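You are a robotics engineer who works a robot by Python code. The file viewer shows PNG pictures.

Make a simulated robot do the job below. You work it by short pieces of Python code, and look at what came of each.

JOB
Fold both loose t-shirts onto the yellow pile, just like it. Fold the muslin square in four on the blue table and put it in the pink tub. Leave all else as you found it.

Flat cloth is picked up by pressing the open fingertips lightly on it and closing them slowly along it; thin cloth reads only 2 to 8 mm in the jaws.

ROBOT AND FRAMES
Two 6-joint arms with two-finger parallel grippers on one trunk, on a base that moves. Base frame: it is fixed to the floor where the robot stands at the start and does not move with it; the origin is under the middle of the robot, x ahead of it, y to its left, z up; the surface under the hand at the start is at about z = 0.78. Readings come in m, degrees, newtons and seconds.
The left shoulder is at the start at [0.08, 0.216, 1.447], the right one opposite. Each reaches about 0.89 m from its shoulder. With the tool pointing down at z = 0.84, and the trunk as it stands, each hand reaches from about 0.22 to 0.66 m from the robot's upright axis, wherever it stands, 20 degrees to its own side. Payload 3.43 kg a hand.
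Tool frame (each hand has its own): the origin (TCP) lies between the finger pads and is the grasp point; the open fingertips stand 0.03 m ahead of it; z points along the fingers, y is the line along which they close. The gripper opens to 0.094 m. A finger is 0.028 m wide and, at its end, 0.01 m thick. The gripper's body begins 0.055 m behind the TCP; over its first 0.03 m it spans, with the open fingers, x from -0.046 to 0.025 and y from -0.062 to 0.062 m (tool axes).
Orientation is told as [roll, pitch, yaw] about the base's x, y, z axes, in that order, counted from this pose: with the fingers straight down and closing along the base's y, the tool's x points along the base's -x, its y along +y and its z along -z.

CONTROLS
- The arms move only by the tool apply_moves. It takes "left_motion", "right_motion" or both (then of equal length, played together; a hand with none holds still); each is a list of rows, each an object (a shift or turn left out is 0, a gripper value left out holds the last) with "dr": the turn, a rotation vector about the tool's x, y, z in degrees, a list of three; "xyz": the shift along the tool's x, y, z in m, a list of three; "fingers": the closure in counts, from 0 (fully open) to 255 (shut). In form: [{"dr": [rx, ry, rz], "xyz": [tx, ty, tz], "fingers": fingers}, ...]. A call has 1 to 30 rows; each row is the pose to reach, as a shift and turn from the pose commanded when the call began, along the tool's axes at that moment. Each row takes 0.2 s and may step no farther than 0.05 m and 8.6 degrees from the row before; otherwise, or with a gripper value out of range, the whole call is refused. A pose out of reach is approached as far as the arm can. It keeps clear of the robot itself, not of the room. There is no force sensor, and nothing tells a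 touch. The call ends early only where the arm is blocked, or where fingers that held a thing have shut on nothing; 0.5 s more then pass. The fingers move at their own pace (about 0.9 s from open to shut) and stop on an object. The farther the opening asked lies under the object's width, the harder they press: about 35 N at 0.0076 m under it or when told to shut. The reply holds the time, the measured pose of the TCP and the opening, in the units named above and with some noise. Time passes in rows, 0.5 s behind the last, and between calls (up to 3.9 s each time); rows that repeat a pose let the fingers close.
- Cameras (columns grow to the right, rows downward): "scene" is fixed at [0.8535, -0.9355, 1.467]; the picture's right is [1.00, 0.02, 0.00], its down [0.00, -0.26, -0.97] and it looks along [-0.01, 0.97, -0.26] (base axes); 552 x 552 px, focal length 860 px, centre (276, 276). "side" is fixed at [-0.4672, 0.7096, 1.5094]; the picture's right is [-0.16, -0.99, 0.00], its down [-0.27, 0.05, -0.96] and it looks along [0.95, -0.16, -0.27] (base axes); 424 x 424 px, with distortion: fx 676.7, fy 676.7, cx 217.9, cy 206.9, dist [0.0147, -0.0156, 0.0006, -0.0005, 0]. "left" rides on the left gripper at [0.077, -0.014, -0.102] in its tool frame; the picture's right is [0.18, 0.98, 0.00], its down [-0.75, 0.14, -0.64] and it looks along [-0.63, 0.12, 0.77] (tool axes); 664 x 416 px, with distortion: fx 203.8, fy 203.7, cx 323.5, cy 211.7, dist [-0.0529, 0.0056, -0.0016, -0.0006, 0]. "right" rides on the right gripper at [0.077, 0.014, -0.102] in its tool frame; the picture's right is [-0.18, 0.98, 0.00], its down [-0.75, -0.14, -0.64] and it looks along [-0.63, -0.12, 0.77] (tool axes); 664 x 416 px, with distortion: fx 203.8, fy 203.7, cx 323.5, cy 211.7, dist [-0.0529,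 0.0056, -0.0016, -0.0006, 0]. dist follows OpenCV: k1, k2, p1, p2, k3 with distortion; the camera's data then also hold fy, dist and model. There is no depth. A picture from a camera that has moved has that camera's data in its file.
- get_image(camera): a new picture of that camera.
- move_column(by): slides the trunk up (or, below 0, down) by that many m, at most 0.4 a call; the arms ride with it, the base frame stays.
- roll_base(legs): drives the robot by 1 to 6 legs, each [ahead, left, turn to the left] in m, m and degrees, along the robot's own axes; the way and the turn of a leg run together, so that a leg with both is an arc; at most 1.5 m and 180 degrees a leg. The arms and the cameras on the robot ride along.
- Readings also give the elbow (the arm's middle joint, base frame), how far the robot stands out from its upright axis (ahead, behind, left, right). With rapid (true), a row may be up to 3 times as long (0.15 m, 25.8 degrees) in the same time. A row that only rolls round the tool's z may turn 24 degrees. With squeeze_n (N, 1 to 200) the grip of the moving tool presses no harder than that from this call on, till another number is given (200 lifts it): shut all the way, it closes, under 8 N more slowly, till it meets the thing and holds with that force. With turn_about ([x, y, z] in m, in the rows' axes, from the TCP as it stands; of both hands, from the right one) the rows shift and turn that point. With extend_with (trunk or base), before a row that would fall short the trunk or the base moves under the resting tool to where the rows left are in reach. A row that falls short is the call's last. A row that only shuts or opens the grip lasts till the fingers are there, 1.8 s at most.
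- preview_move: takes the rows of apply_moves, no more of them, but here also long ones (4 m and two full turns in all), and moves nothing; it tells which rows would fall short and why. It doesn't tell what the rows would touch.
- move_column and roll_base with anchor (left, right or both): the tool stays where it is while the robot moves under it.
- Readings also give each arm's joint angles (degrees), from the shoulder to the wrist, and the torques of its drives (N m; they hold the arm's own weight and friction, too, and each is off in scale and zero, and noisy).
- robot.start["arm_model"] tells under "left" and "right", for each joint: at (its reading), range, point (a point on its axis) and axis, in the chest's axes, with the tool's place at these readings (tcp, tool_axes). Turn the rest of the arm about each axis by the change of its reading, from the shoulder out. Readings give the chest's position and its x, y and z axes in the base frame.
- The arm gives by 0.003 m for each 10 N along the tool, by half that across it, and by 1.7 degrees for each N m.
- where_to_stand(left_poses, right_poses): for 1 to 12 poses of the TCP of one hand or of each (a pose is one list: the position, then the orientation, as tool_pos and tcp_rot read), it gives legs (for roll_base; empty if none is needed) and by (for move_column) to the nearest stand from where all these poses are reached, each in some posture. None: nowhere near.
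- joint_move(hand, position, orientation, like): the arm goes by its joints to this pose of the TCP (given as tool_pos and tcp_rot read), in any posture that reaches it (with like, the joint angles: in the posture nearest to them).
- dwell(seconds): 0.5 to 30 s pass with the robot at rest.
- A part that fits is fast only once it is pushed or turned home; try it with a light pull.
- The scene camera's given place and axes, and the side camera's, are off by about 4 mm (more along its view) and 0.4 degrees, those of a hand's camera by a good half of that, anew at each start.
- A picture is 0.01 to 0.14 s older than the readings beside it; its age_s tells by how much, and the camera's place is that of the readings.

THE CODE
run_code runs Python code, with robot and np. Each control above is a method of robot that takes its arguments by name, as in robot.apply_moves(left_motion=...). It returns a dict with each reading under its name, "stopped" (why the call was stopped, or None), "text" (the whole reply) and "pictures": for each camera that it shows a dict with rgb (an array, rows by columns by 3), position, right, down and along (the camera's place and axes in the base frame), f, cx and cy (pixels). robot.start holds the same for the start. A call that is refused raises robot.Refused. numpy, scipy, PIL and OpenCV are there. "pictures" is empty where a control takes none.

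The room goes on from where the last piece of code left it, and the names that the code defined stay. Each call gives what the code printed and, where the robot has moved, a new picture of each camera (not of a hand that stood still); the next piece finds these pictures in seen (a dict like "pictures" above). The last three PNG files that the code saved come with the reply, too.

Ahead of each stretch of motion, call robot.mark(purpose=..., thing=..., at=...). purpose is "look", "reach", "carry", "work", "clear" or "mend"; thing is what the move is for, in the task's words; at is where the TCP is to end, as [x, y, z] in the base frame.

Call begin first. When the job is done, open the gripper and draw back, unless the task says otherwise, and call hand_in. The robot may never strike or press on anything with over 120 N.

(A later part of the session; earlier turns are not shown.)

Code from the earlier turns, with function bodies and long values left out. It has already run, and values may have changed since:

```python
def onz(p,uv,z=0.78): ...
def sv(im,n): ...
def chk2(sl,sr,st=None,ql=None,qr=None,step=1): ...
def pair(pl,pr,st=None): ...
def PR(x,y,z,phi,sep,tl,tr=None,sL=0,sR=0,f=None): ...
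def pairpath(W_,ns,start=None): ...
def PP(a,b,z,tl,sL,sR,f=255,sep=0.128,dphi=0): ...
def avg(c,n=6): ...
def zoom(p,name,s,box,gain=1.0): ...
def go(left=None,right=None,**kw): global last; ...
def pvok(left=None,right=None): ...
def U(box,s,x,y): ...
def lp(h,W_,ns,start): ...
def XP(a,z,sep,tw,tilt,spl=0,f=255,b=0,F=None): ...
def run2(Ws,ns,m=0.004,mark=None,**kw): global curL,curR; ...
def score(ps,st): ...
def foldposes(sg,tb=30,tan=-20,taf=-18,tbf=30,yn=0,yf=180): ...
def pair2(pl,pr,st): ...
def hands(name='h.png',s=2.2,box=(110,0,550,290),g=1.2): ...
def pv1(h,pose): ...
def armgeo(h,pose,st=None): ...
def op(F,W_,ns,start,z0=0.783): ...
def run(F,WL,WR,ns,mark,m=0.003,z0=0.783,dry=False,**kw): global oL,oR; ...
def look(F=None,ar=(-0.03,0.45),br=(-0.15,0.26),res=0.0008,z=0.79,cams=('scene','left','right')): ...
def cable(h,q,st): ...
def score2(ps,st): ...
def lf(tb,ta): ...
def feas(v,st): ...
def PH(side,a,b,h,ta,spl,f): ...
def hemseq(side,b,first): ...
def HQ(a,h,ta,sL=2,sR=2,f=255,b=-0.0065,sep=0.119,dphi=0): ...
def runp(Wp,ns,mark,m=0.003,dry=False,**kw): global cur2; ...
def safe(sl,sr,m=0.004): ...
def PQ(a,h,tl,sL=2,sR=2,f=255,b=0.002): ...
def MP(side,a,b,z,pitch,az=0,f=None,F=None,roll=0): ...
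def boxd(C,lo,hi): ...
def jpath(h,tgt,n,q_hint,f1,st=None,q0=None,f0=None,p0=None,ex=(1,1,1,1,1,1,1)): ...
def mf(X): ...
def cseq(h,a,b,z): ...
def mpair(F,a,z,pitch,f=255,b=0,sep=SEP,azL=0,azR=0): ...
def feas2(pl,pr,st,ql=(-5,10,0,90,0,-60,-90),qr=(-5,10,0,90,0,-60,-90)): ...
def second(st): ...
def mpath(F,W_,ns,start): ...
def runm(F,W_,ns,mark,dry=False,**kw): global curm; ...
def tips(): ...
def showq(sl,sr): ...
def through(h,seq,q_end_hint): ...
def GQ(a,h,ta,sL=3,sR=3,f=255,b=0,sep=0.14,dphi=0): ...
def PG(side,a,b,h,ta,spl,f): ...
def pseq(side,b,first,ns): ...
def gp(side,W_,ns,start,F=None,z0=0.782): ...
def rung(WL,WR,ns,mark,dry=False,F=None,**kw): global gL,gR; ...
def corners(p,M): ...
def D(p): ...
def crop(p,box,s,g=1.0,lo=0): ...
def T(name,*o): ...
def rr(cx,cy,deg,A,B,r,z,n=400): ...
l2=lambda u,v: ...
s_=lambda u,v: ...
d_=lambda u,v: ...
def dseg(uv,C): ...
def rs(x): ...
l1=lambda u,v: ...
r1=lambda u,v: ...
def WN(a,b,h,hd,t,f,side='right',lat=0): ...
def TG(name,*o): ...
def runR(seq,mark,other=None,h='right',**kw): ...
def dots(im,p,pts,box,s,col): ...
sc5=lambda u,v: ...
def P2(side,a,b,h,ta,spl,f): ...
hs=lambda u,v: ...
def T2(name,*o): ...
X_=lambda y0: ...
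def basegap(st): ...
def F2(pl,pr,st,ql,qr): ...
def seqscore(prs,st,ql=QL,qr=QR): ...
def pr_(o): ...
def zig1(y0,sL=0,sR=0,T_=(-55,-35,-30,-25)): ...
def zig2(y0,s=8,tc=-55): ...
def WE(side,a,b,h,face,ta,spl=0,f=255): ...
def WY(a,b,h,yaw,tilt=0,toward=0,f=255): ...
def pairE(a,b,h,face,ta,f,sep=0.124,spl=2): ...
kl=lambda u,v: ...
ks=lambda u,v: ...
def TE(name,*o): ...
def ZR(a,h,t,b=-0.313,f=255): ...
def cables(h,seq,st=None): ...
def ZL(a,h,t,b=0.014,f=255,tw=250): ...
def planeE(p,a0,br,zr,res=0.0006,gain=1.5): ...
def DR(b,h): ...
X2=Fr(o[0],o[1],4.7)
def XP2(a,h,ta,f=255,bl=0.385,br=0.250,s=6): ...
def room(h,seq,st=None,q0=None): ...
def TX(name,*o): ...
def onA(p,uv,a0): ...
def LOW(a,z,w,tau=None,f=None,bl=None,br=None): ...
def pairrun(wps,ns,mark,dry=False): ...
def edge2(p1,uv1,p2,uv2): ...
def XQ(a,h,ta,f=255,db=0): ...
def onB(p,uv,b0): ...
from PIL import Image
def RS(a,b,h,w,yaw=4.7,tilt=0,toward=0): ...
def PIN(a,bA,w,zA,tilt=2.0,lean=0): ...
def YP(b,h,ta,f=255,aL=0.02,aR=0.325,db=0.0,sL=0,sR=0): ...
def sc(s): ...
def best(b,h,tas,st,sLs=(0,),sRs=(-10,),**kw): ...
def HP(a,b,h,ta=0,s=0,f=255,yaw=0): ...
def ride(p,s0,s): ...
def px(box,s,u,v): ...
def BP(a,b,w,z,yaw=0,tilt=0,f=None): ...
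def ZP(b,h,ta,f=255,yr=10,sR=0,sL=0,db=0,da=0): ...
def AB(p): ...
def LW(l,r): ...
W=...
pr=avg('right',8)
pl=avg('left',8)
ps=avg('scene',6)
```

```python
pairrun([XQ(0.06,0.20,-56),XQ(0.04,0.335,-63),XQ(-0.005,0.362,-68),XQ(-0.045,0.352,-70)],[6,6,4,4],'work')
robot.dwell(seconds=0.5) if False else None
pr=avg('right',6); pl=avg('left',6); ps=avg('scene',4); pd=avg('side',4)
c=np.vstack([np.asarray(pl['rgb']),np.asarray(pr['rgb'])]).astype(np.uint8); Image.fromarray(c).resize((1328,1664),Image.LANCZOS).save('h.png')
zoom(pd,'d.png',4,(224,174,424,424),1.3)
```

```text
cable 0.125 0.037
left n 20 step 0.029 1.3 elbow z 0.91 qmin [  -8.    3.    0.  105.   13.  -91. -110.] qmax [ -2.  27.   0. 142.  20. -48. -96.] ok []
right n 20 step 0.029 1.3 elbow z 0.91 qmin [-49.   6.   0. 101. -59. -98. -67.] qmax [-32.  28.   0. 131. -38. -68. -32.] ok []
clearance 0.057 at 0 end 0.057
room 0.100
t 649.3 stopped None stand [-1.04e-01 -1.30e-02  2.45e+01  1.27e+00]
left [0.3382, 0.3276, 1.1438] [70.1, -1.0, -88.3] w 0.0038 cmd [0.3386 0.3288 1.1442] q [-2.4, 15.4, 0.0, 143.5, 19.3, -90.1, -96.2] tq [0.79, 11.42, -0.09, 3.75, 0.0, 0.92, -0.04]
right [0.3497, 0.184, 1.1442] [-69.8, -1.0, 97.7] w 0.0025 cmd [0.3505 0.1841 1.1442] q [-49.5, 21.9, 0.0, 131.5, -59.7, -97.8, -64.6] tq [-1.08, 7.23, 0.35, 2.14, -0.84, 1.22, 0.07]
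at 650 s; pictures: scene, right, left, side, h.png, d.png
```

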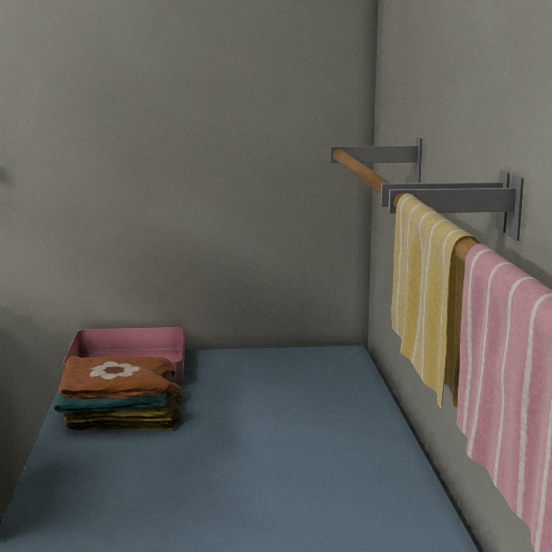

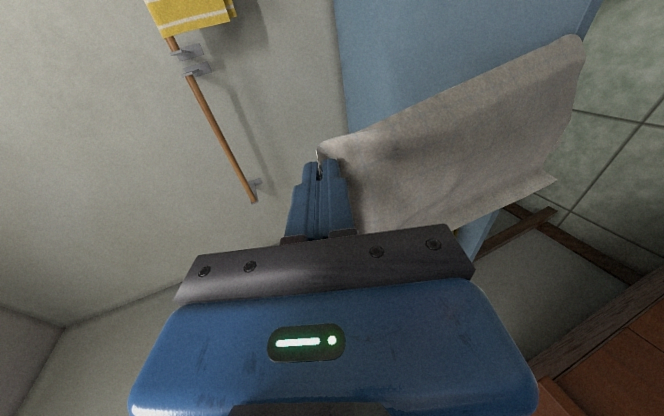

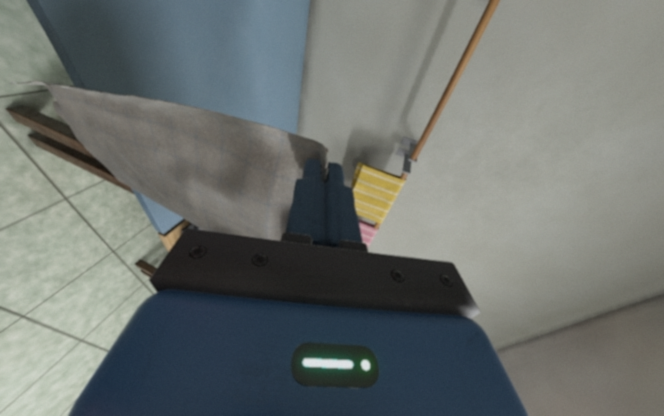

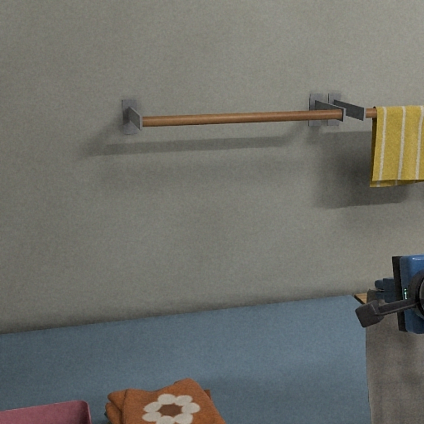

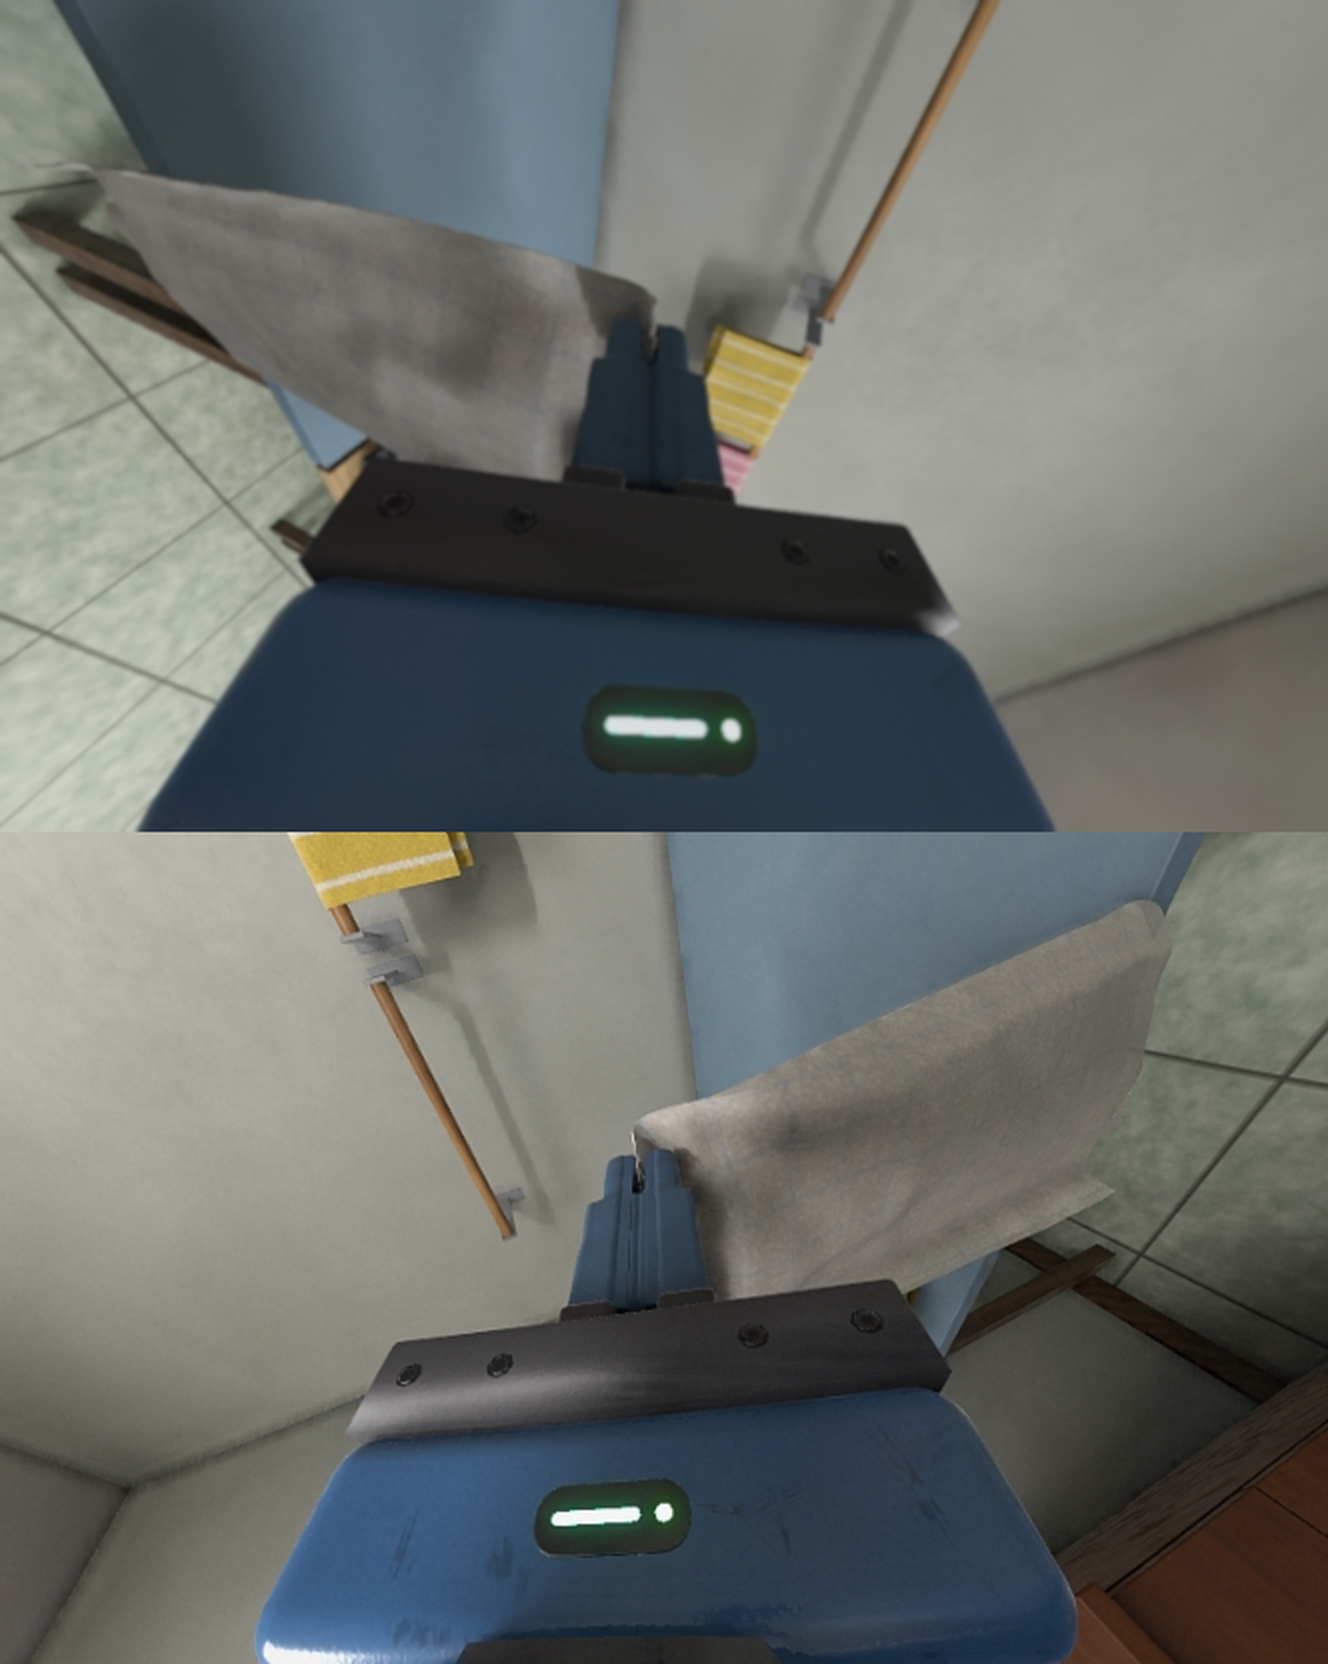

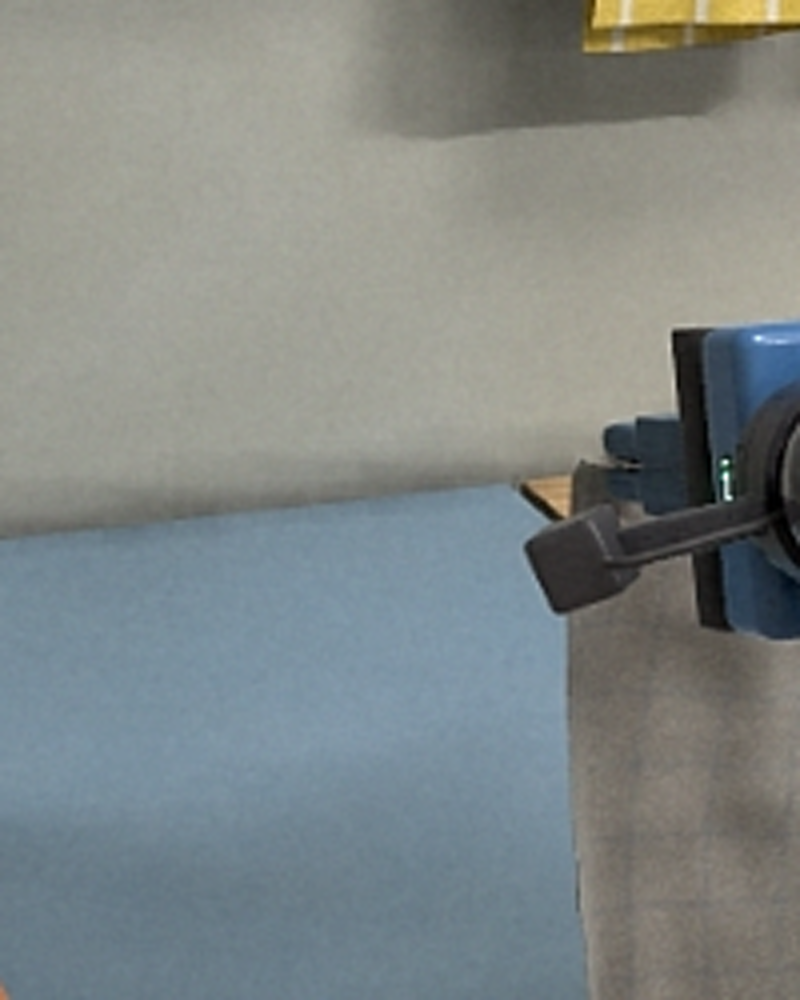

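```python
sv(crop(pl,(0,50,130,140),8,1.3),'c.png'); sv(crop(pr,(500,20,620,210),5.5,1.3),'d.png')
TX('corner a',(pl,(16,83)),(pr,(556.5,180)))
TX('corner b',(pl,(53,100)),(pr,(542,168)))
for z in (0.78,0.79,0.80):
    print(z,[np.round(np.ravel(X2.inv(onz(P,uv,z)[:2])),3).tolist() for P,uv in [(pr,(582,42)),(pr,(572,35)),(pr,(572,115)),(pr,(556.5,180)),(pl,(16,83)),(pl,(50,86))]])
```

```text
corner a [[-0.0619  0.3275]] 0.7894 [0.0013, 0.0013]
corner b [[-0.0449  0.3111]] 0.8037 [0.0033, 0.0033]
0.78 [[-0.004, 0.166], [0.009, 0.16], [-0.032, 0.244], [-0.058, 0.333], [-0.06, 0.325], [-0.036, 0.319]]
0.79 [[-0.008, 0.165], [0.004, 0.158], [-0.036, 0.24], [-0.061, 0.327], [-0.063, 0.328], [-0.039, 0.322]]
0.8 [[-0.013, 0.163], [-0.0, 0.157], [-0.039, 0.236], [-0.064, 0.322], [-0.066, 0.33], [-0.042, 0.324]]
at 650 s; pictures: c.png, d.png
```

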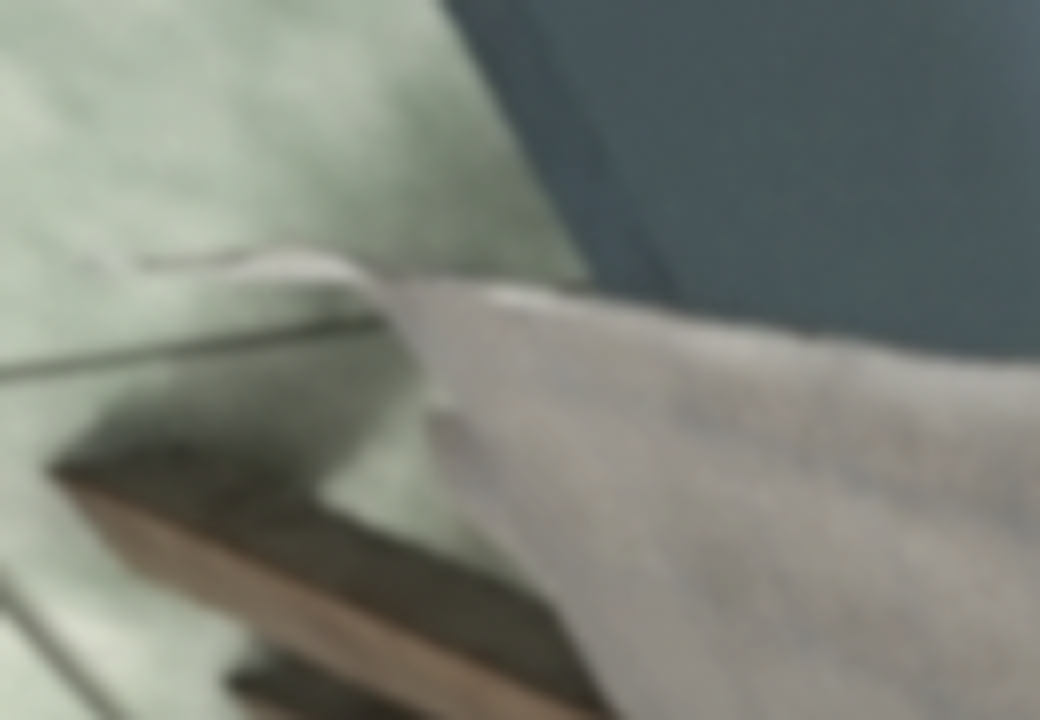

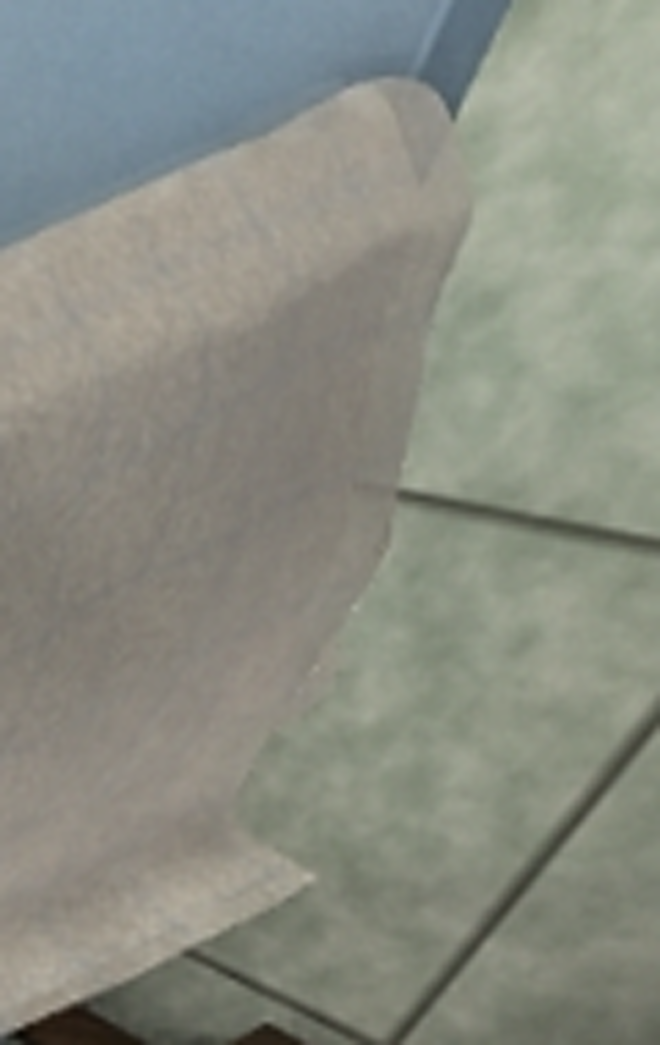

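```python
pairrun([XQ(-0.066,0.345,-72),XQ(-0.062,0.306,-71),XQ(0.02,0.304,-64),XQ(0.09,0.279,-57),XQ(0.148,0.222,-51),XQ(0.185,0.170,-47)],[2,3,5,4,4,4],'work')
pr=avg('right',6); pl=avg('left',6); ps=avg('scene',4); pd=avg('side',4)
c=np.vstack([np.asarray(pl['rgb']),np.asarray(pr['rgb'])]).astype(np.uint8); Image.fromarray(c).resize((1328,1664),Image.LANCZOS).save('h.png')
zoom(ps,'s.png',4,(0,330,276,552),1.3)
```

```text
cable 0.12 0.027
left n 22 step 0.021 1.8 elbow z 0.91 qmin [ -11.    6.    0.   76.   10.  -89. -100.] qmax [ -1.  39.   0. 146.  21. -69. -97.] ok []
right n 22 step 0.021 1.8 elbow z 0.93 qmin [-52.  15.   0.  87. -63. -97. -63.] qmax [-19.  33.   0. 132. -25. -79. -56.] ok []
clearance 0.057 at 0 end 0.057
room 0.156
t 654.9 stopped None stand [-1.04e-01 -1.30e-02  2.45e+01  1.27e+00]
left [0.5732, 0.3471, 0.9718] [47.2, -1.9, -87.7] w 0.0036 cmd [0.574  0.3481 0.9724] q [-11.1, 37.7, 0.0, 78.2, 10.0, -69.7, -99.6] tq [0.98, 20.07, -0.04, 6.65, 0.07, 0.62, -0.03]
right [0.585, 0.204, 0.972] [-47.3, -2.1, 96.8] w 0.0025 cmd [0.5859 0.2035 0.9724] q [-19.3, 31.9, 0.0, 88.6, -25.4, -79.8, -57.1] tq [-0.67, 10.7, 0.13, 4.13, -0.64, 0.8, -0.03]
at 655 s; pictures: scene, right, left, side, h.png, s.png
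```

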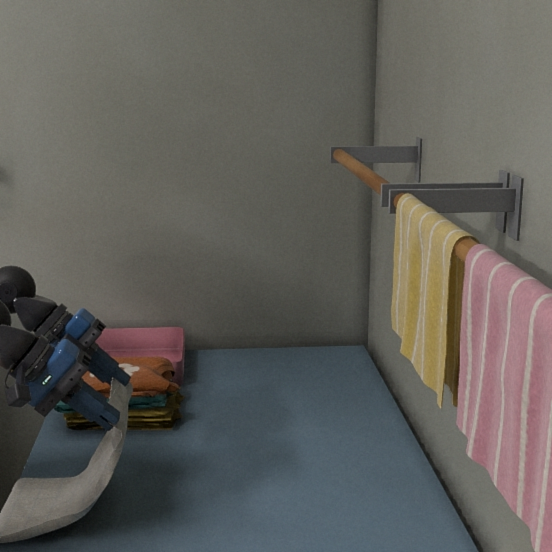

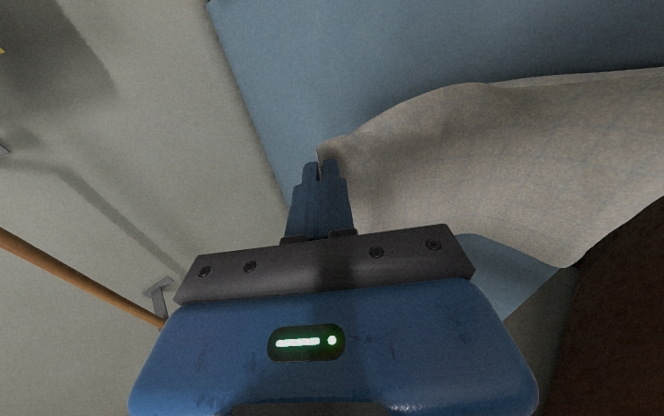

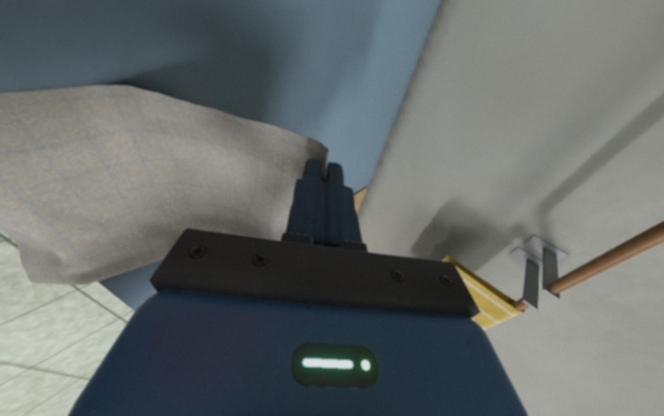

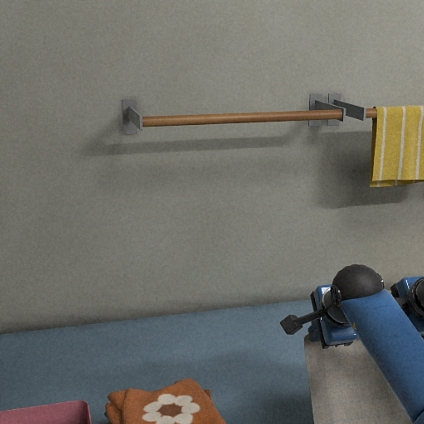

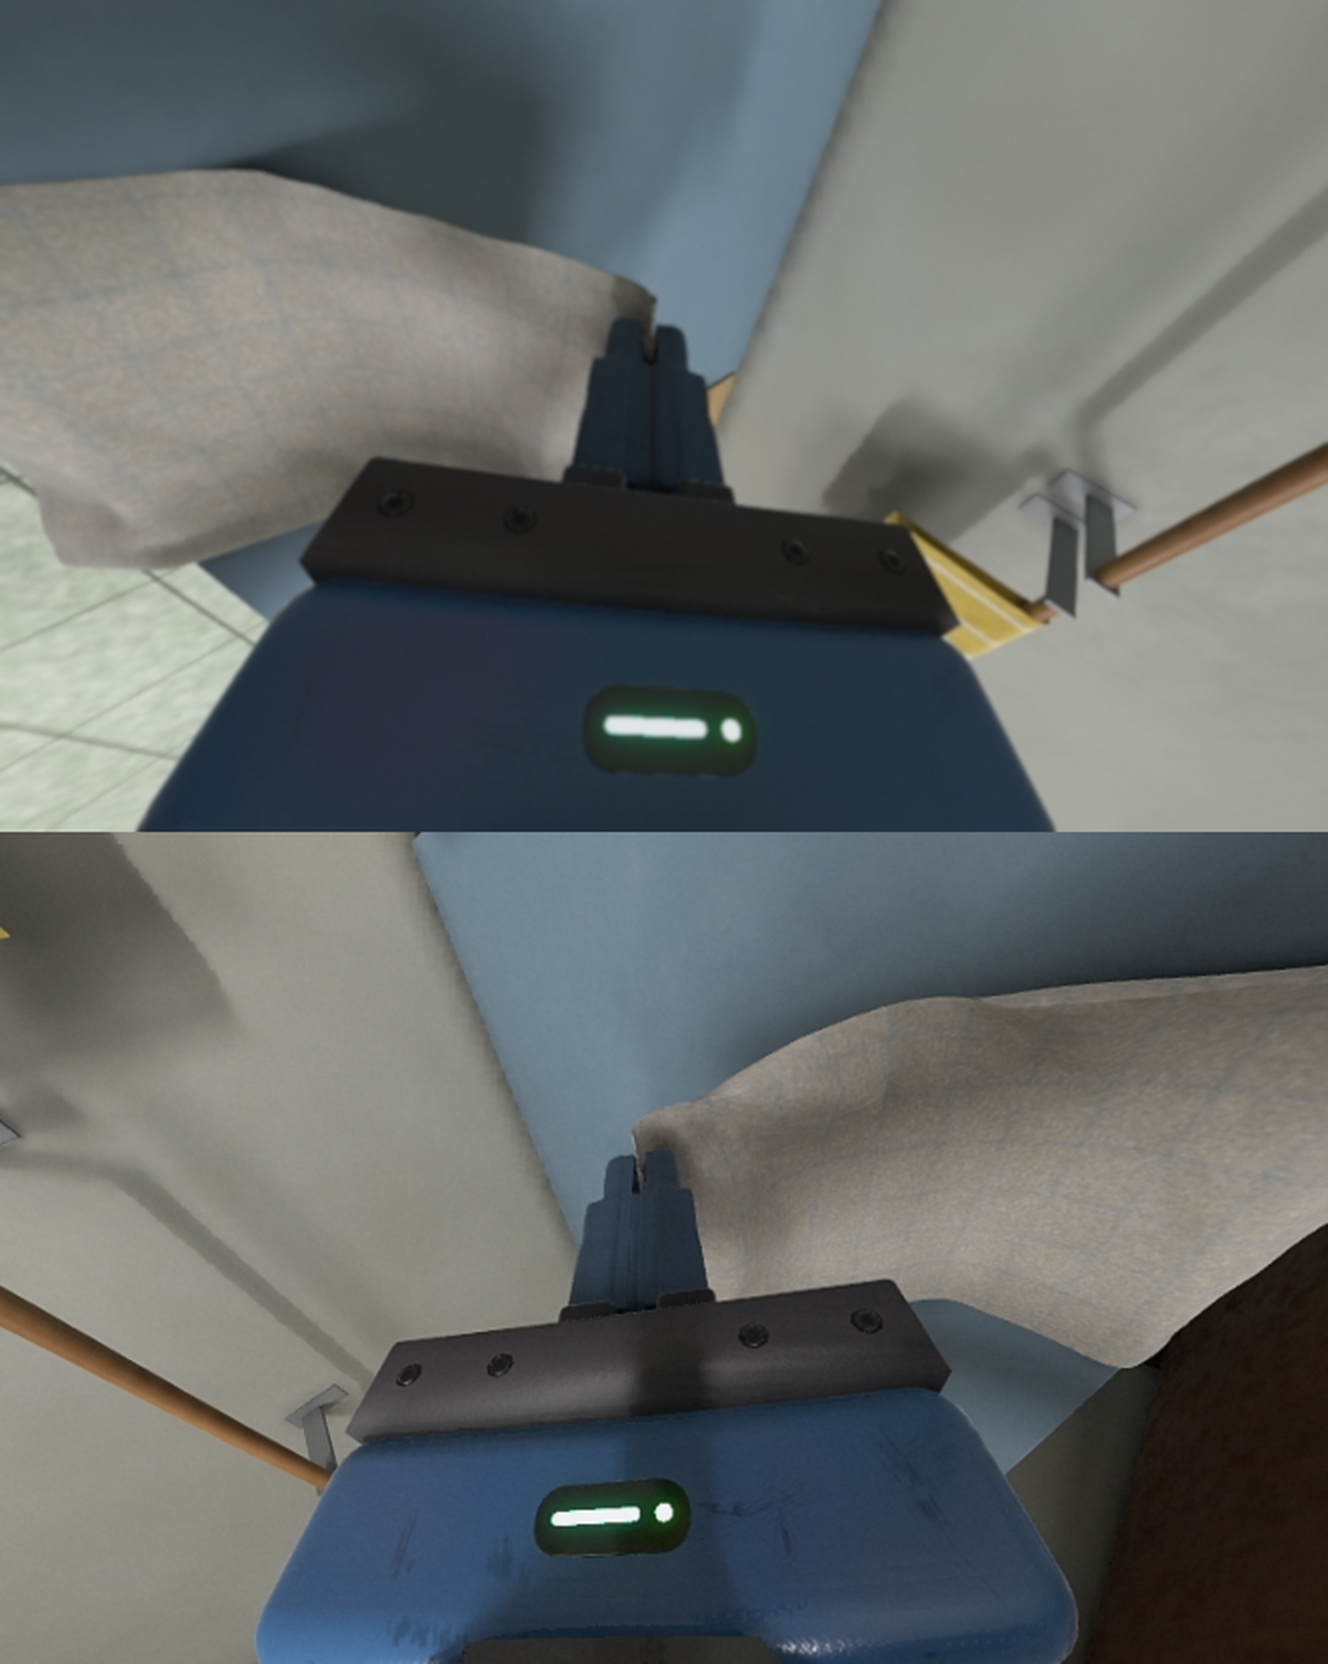

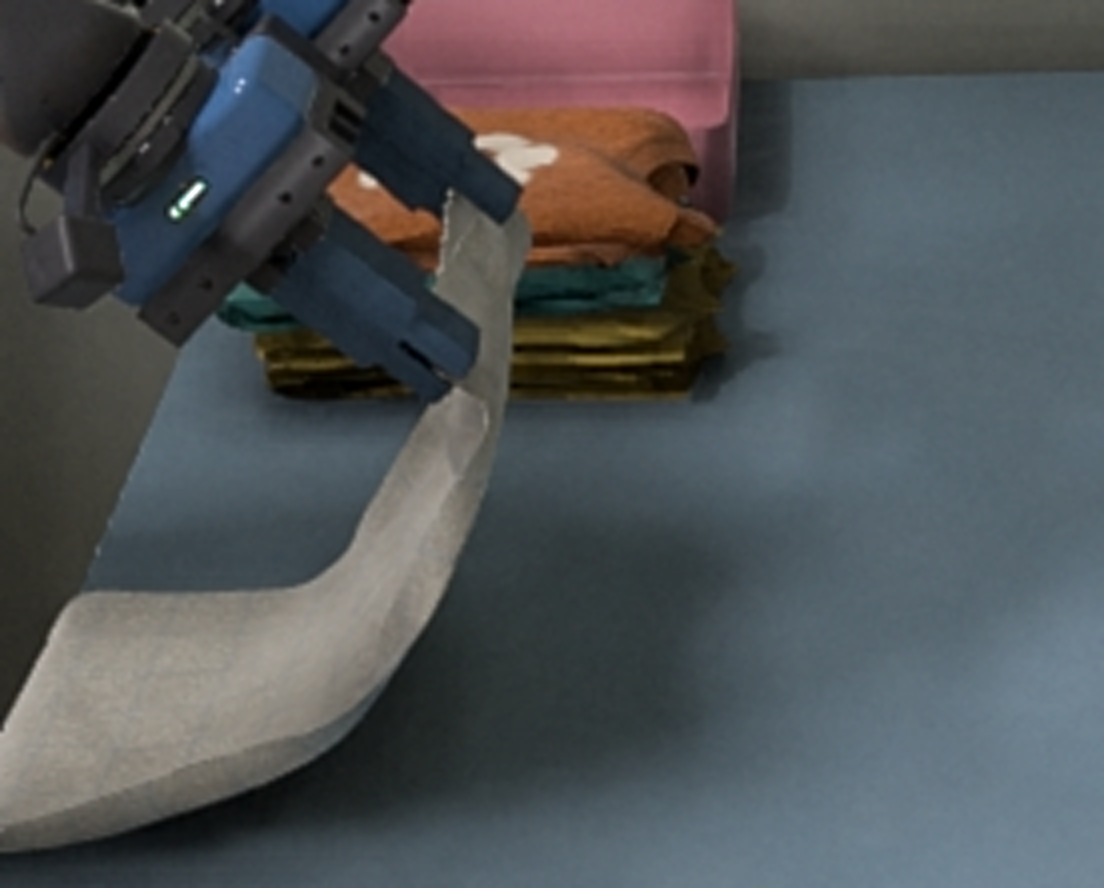

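```python
for nm,P,uv,bs in [('fold tip',pl,(29,281),(0.155,0.165,0.175)),('fold at edge',pl,(100,280),(0.155,0.165)),('free edge over',pr,(580,260),(0.33,0.34,0.35)),('free edge bend',pr,(563,267),(0.33,0.34,0.35))]:
    print(nm,[np.round(np.ravel(onB(P,uv,b)),3).tolist() for b in bs])
o=look(X2,(-0.06,0.25),(0.10,0.40),0.0007,0.783,('scene','left','right'))
# profile of the free edge and of the fold side from the scene picture
def prof(pts,b):
    Q=np.array([np.ravel(onB(ps,(u/4,330+v/4),b)) for u,v in pts]); print(np.round(Q,3).tolist(), 'len',np.round(np.sum(np.linalg.norm(np.diff(Q,axis=0),axis=1)),3))
prof([(80,592),(200,592),(305,583),(345,555),(380,480),(430,405)],0.335)
prof([(0,850),(120,835),(240,800),(340,745),(400,660),(460,540),(487,430),(455,390)],0.168)
```

```text
fold tip [[-0.053, 0.741], [-0.048, 0.752], [-0.043, 0.763]]
fold at edge [[0.006, 0.786], [0.008, 0.795]]
free edge over [[-0.002, 0.781], [-0.006, 0.77], [-0.01, 0.759]]
free edge bend [[0.009, 0.8], [0.006, 0.79], [0.003, 0.78]]
[[0.004, 0.788], [0.052, 0.787], [0.094, 0.789], [0.111, 0.801], [0.127, 0.834], [0.149, 0.867]] len 0.188
[[0.01, 0.773], [0.053, 0.778], [0.097, 0.79], [0.134, 0.811], [0.158, 0.844], [0.181, 0.891], [0.193, 0.934], [0.182, 0.949]] len 0.288
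at 655 s; pictures: o.png
```

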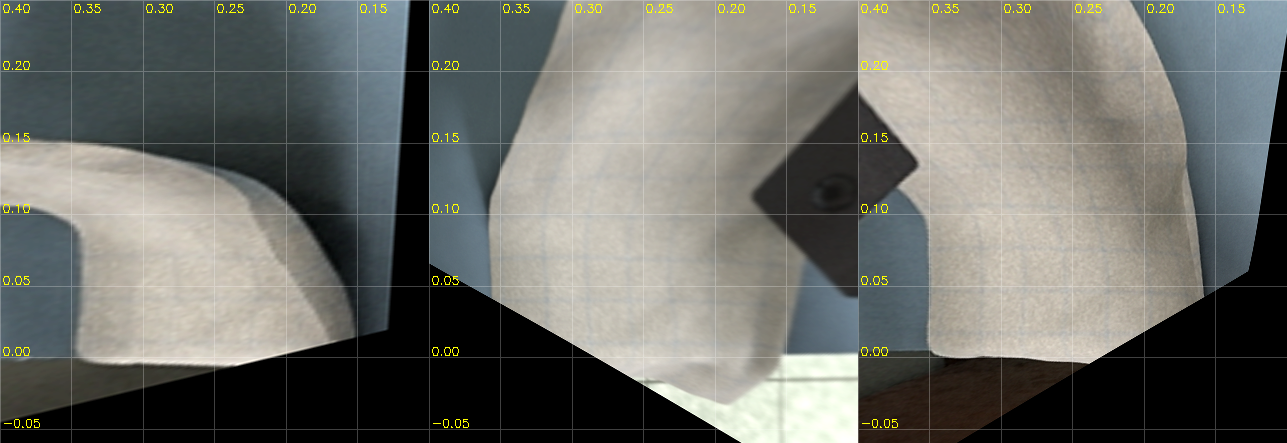

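```python
pairrun([XQ(0.212,0.158,-46),XQ(0.229,0.134,-45)],[3,3],'work')
pr=avg('right',6); pl=avg('left',6); ps=avg('scene',6)
zoom(ps,'s.png',4,(0,330,276,552),1.3)
c=np.vstack([np.asarray(pl['rgb']),np.asarray(pr['rgb'])]).astype(np.uint8); Image.fromarray(c).resize((1328,1664),Image.LANCZOS).save('h.png')
o=look(X2,(-0.06,0.25),(0.10,0.40),0.0007,0.783,('scene','left','right'))
```

```text
cable 0.118 0.107
left n 6 step 0.011 0.3 elbow z 1.02 qmin [ -12.   41.    0.   55.   10.  -67. -101.] qmax [ -11.   47.    0.   72.   10.  -58. -100.] ok []
right n 6 step 0.011 0.3 elbow z 0.99 qmin [-18.  34.   0.  73. -24. -78. -57.] qmax [-16.  38.   0.  85. -23. -71. -56.] ok []
clearance 0.057 at 0 end 0.057
room 0.143
t 657.1 stopped None stand [-1.04e-01 -1.30e-02  2.45e+01  1.27e+00]
left [0.6183, 0.3509, 0.9362] [45.0, -2.0, -87.7] w 0.0021 cmd [0.6186 0.3518 0.9372] q [-11.7, 45.6, 0.0, 57.9, 10.1, -59.5, -101.1] tq [0.86, 22.29, -0.05, 6.71, 0.25, 0.57, -0.02]
right [0.6294, 0.2078, 0.9366] [-45.4, -2.2, 96.7] w 0.0025 cmd [0.6305 0.2071 0.9372] q [-16.1, 36.4, 0.0, 74.8, -23.1, -71.8, -56.0] tq [-1.26, 12.41, 0.47, 4.55, -0.47, 0.87, -0.02]
at 657 s; pictures: scene, right, left, side, s.png, h.png, o.png
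```

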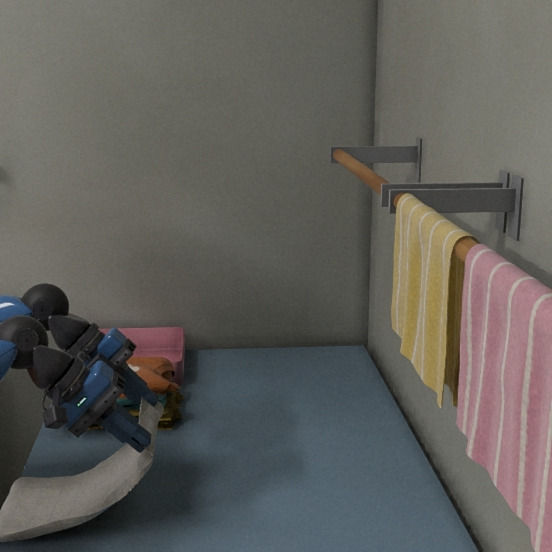

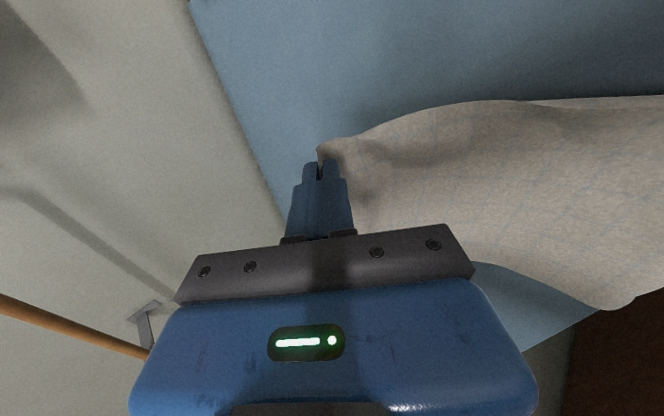

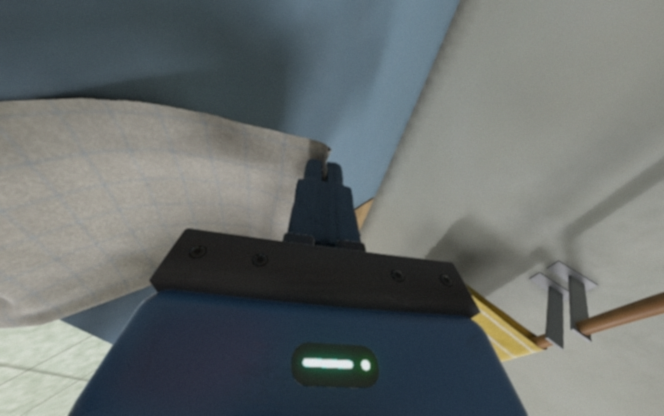

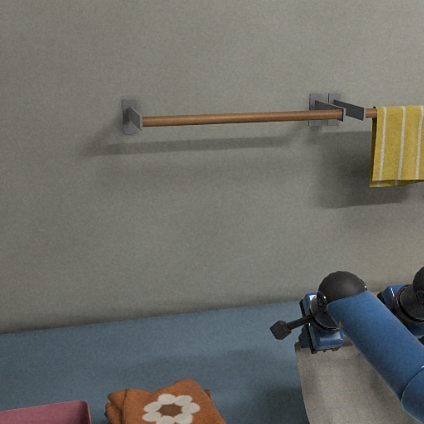

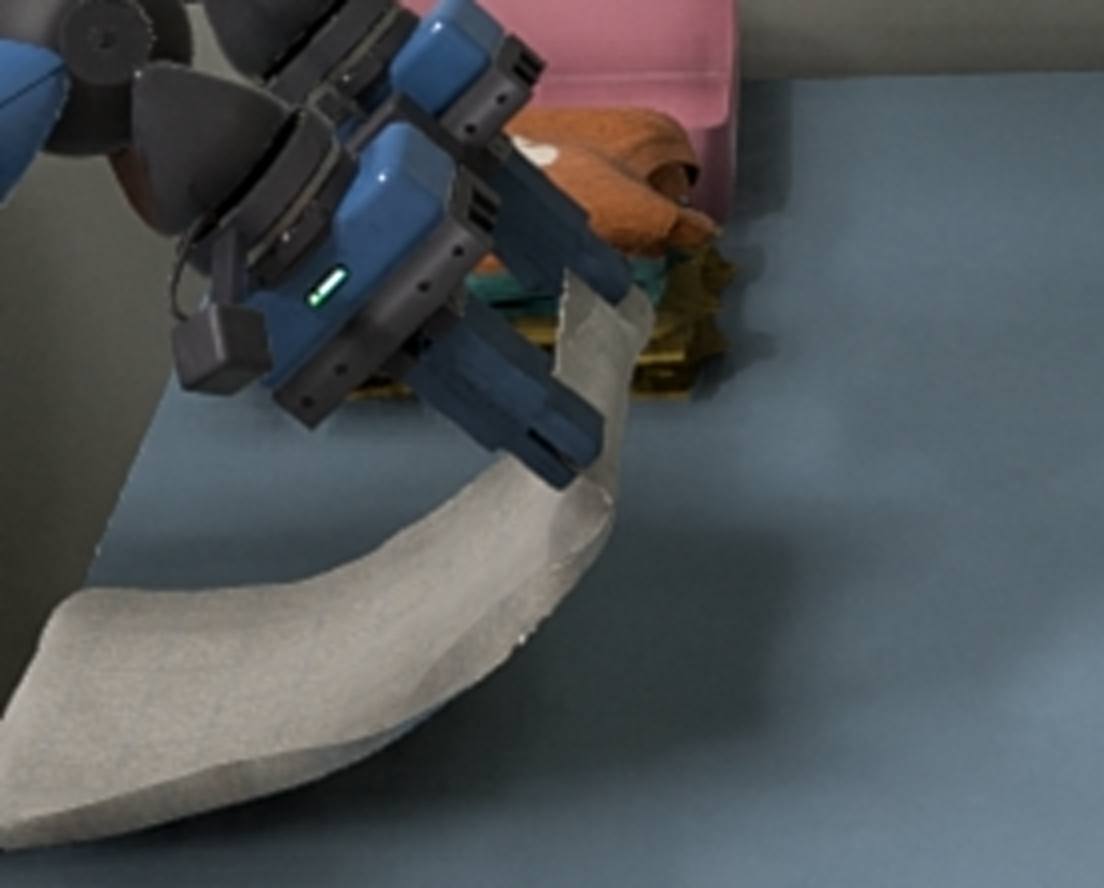

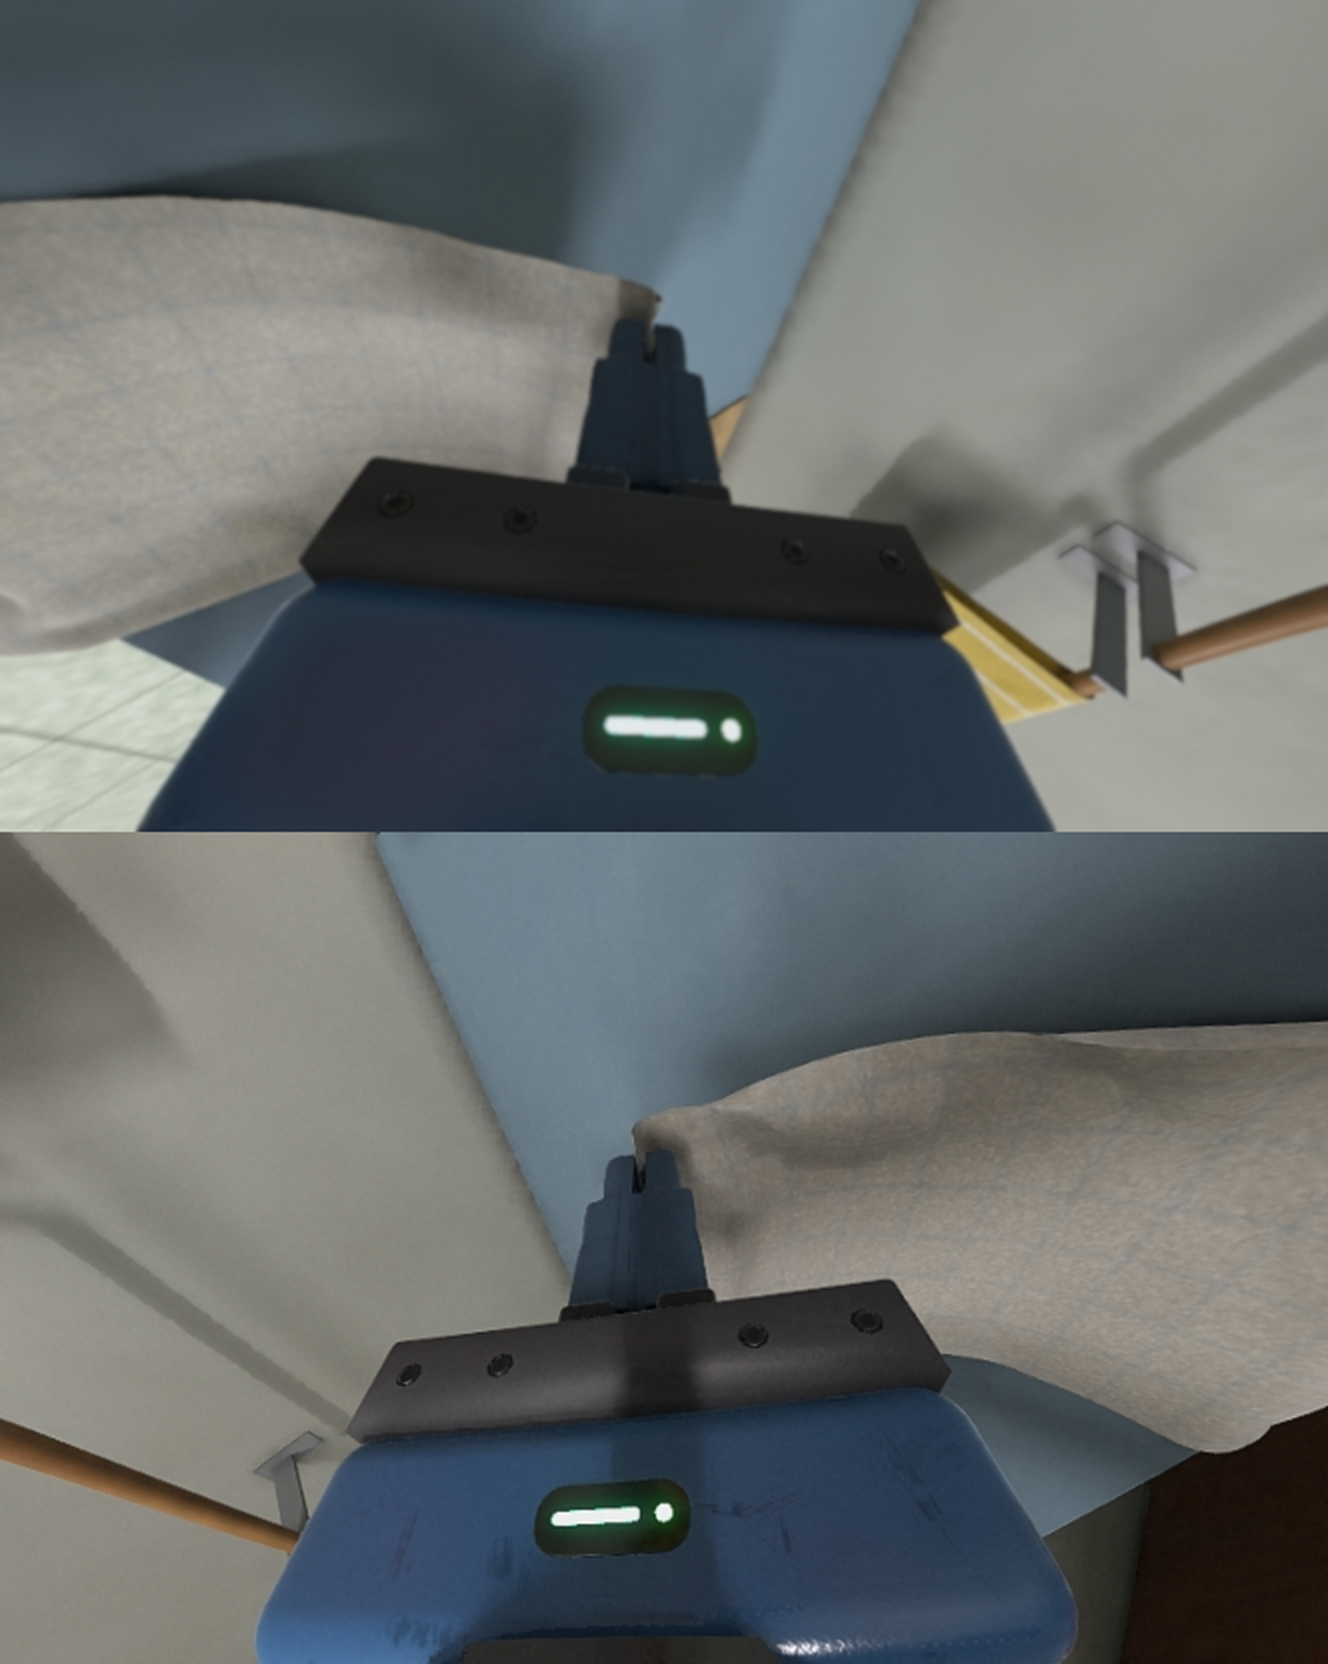

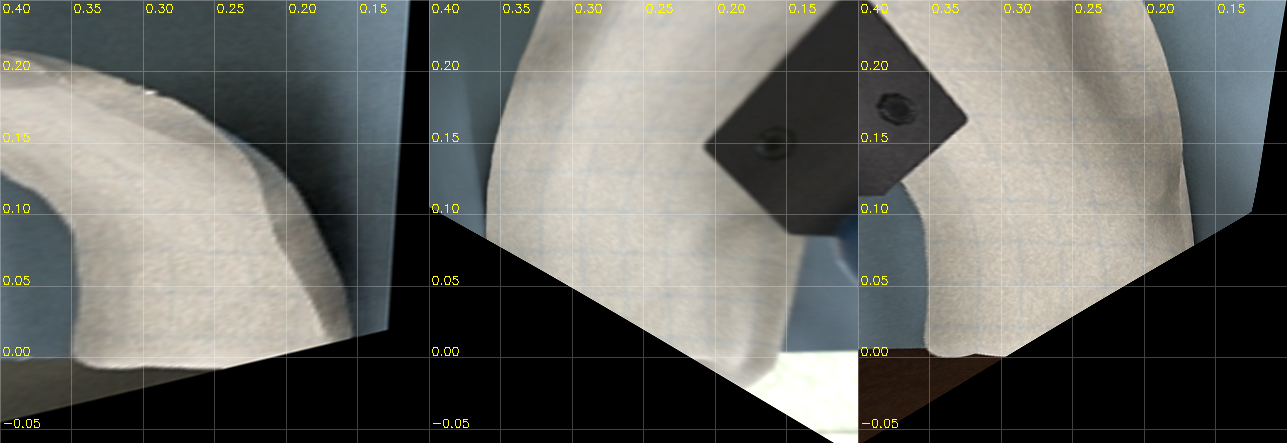

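```python
def prof(pts,b):
    Q=np.array([np.ravel(onB(ps,(u/4+3-0.4,330+v/4-3.9-0.4),b)) for u,v in pts]); print(np.round(Q,3).tolist(), 'len',np.round(np.sum(np.linalg.norm(np.diff(Q,axis=0),axis=1)),3))
prof([(85,589),(200,587),(300,580),(370,548),(440,505),(500,457)],0.349)
prof([(0,850),(120,832),(240,803),(340,770),(420,722),(500,660),(560,590),(607,515),(600,490),(578,475)],0.166)
print(tips(),[np.round(np.ravel(X2.inv(t[:2])),3) for t in tips()])
sv(crop(pr,(520,220,664,340),8,1.5),'c.png')
```

```text
[[0.007, 0.79], [0.054, 0.789], [0.095, 0.791], [0.124, 0.805], [0.154, 0.823], [0.179, 0.844]] len 0.188
[[0.015, 0.781], [0.058, 0.787], [0.102, 0.797], [0.138, 0.809], [0.168, 0.827], [0.198, 0.851], [0.22, 0.878], [0.238, 0.907], [0.236, 0.917], [0.228, 0.923]] len 0.288
[array([0.63984905, 0.35196856, 0.916     ]), array([0.65148432, 0.21044605, 0.916     ])] [array([0.229, 0.334]), array([0.229, 0.192])]
at 657 s; pictures: c.png
```

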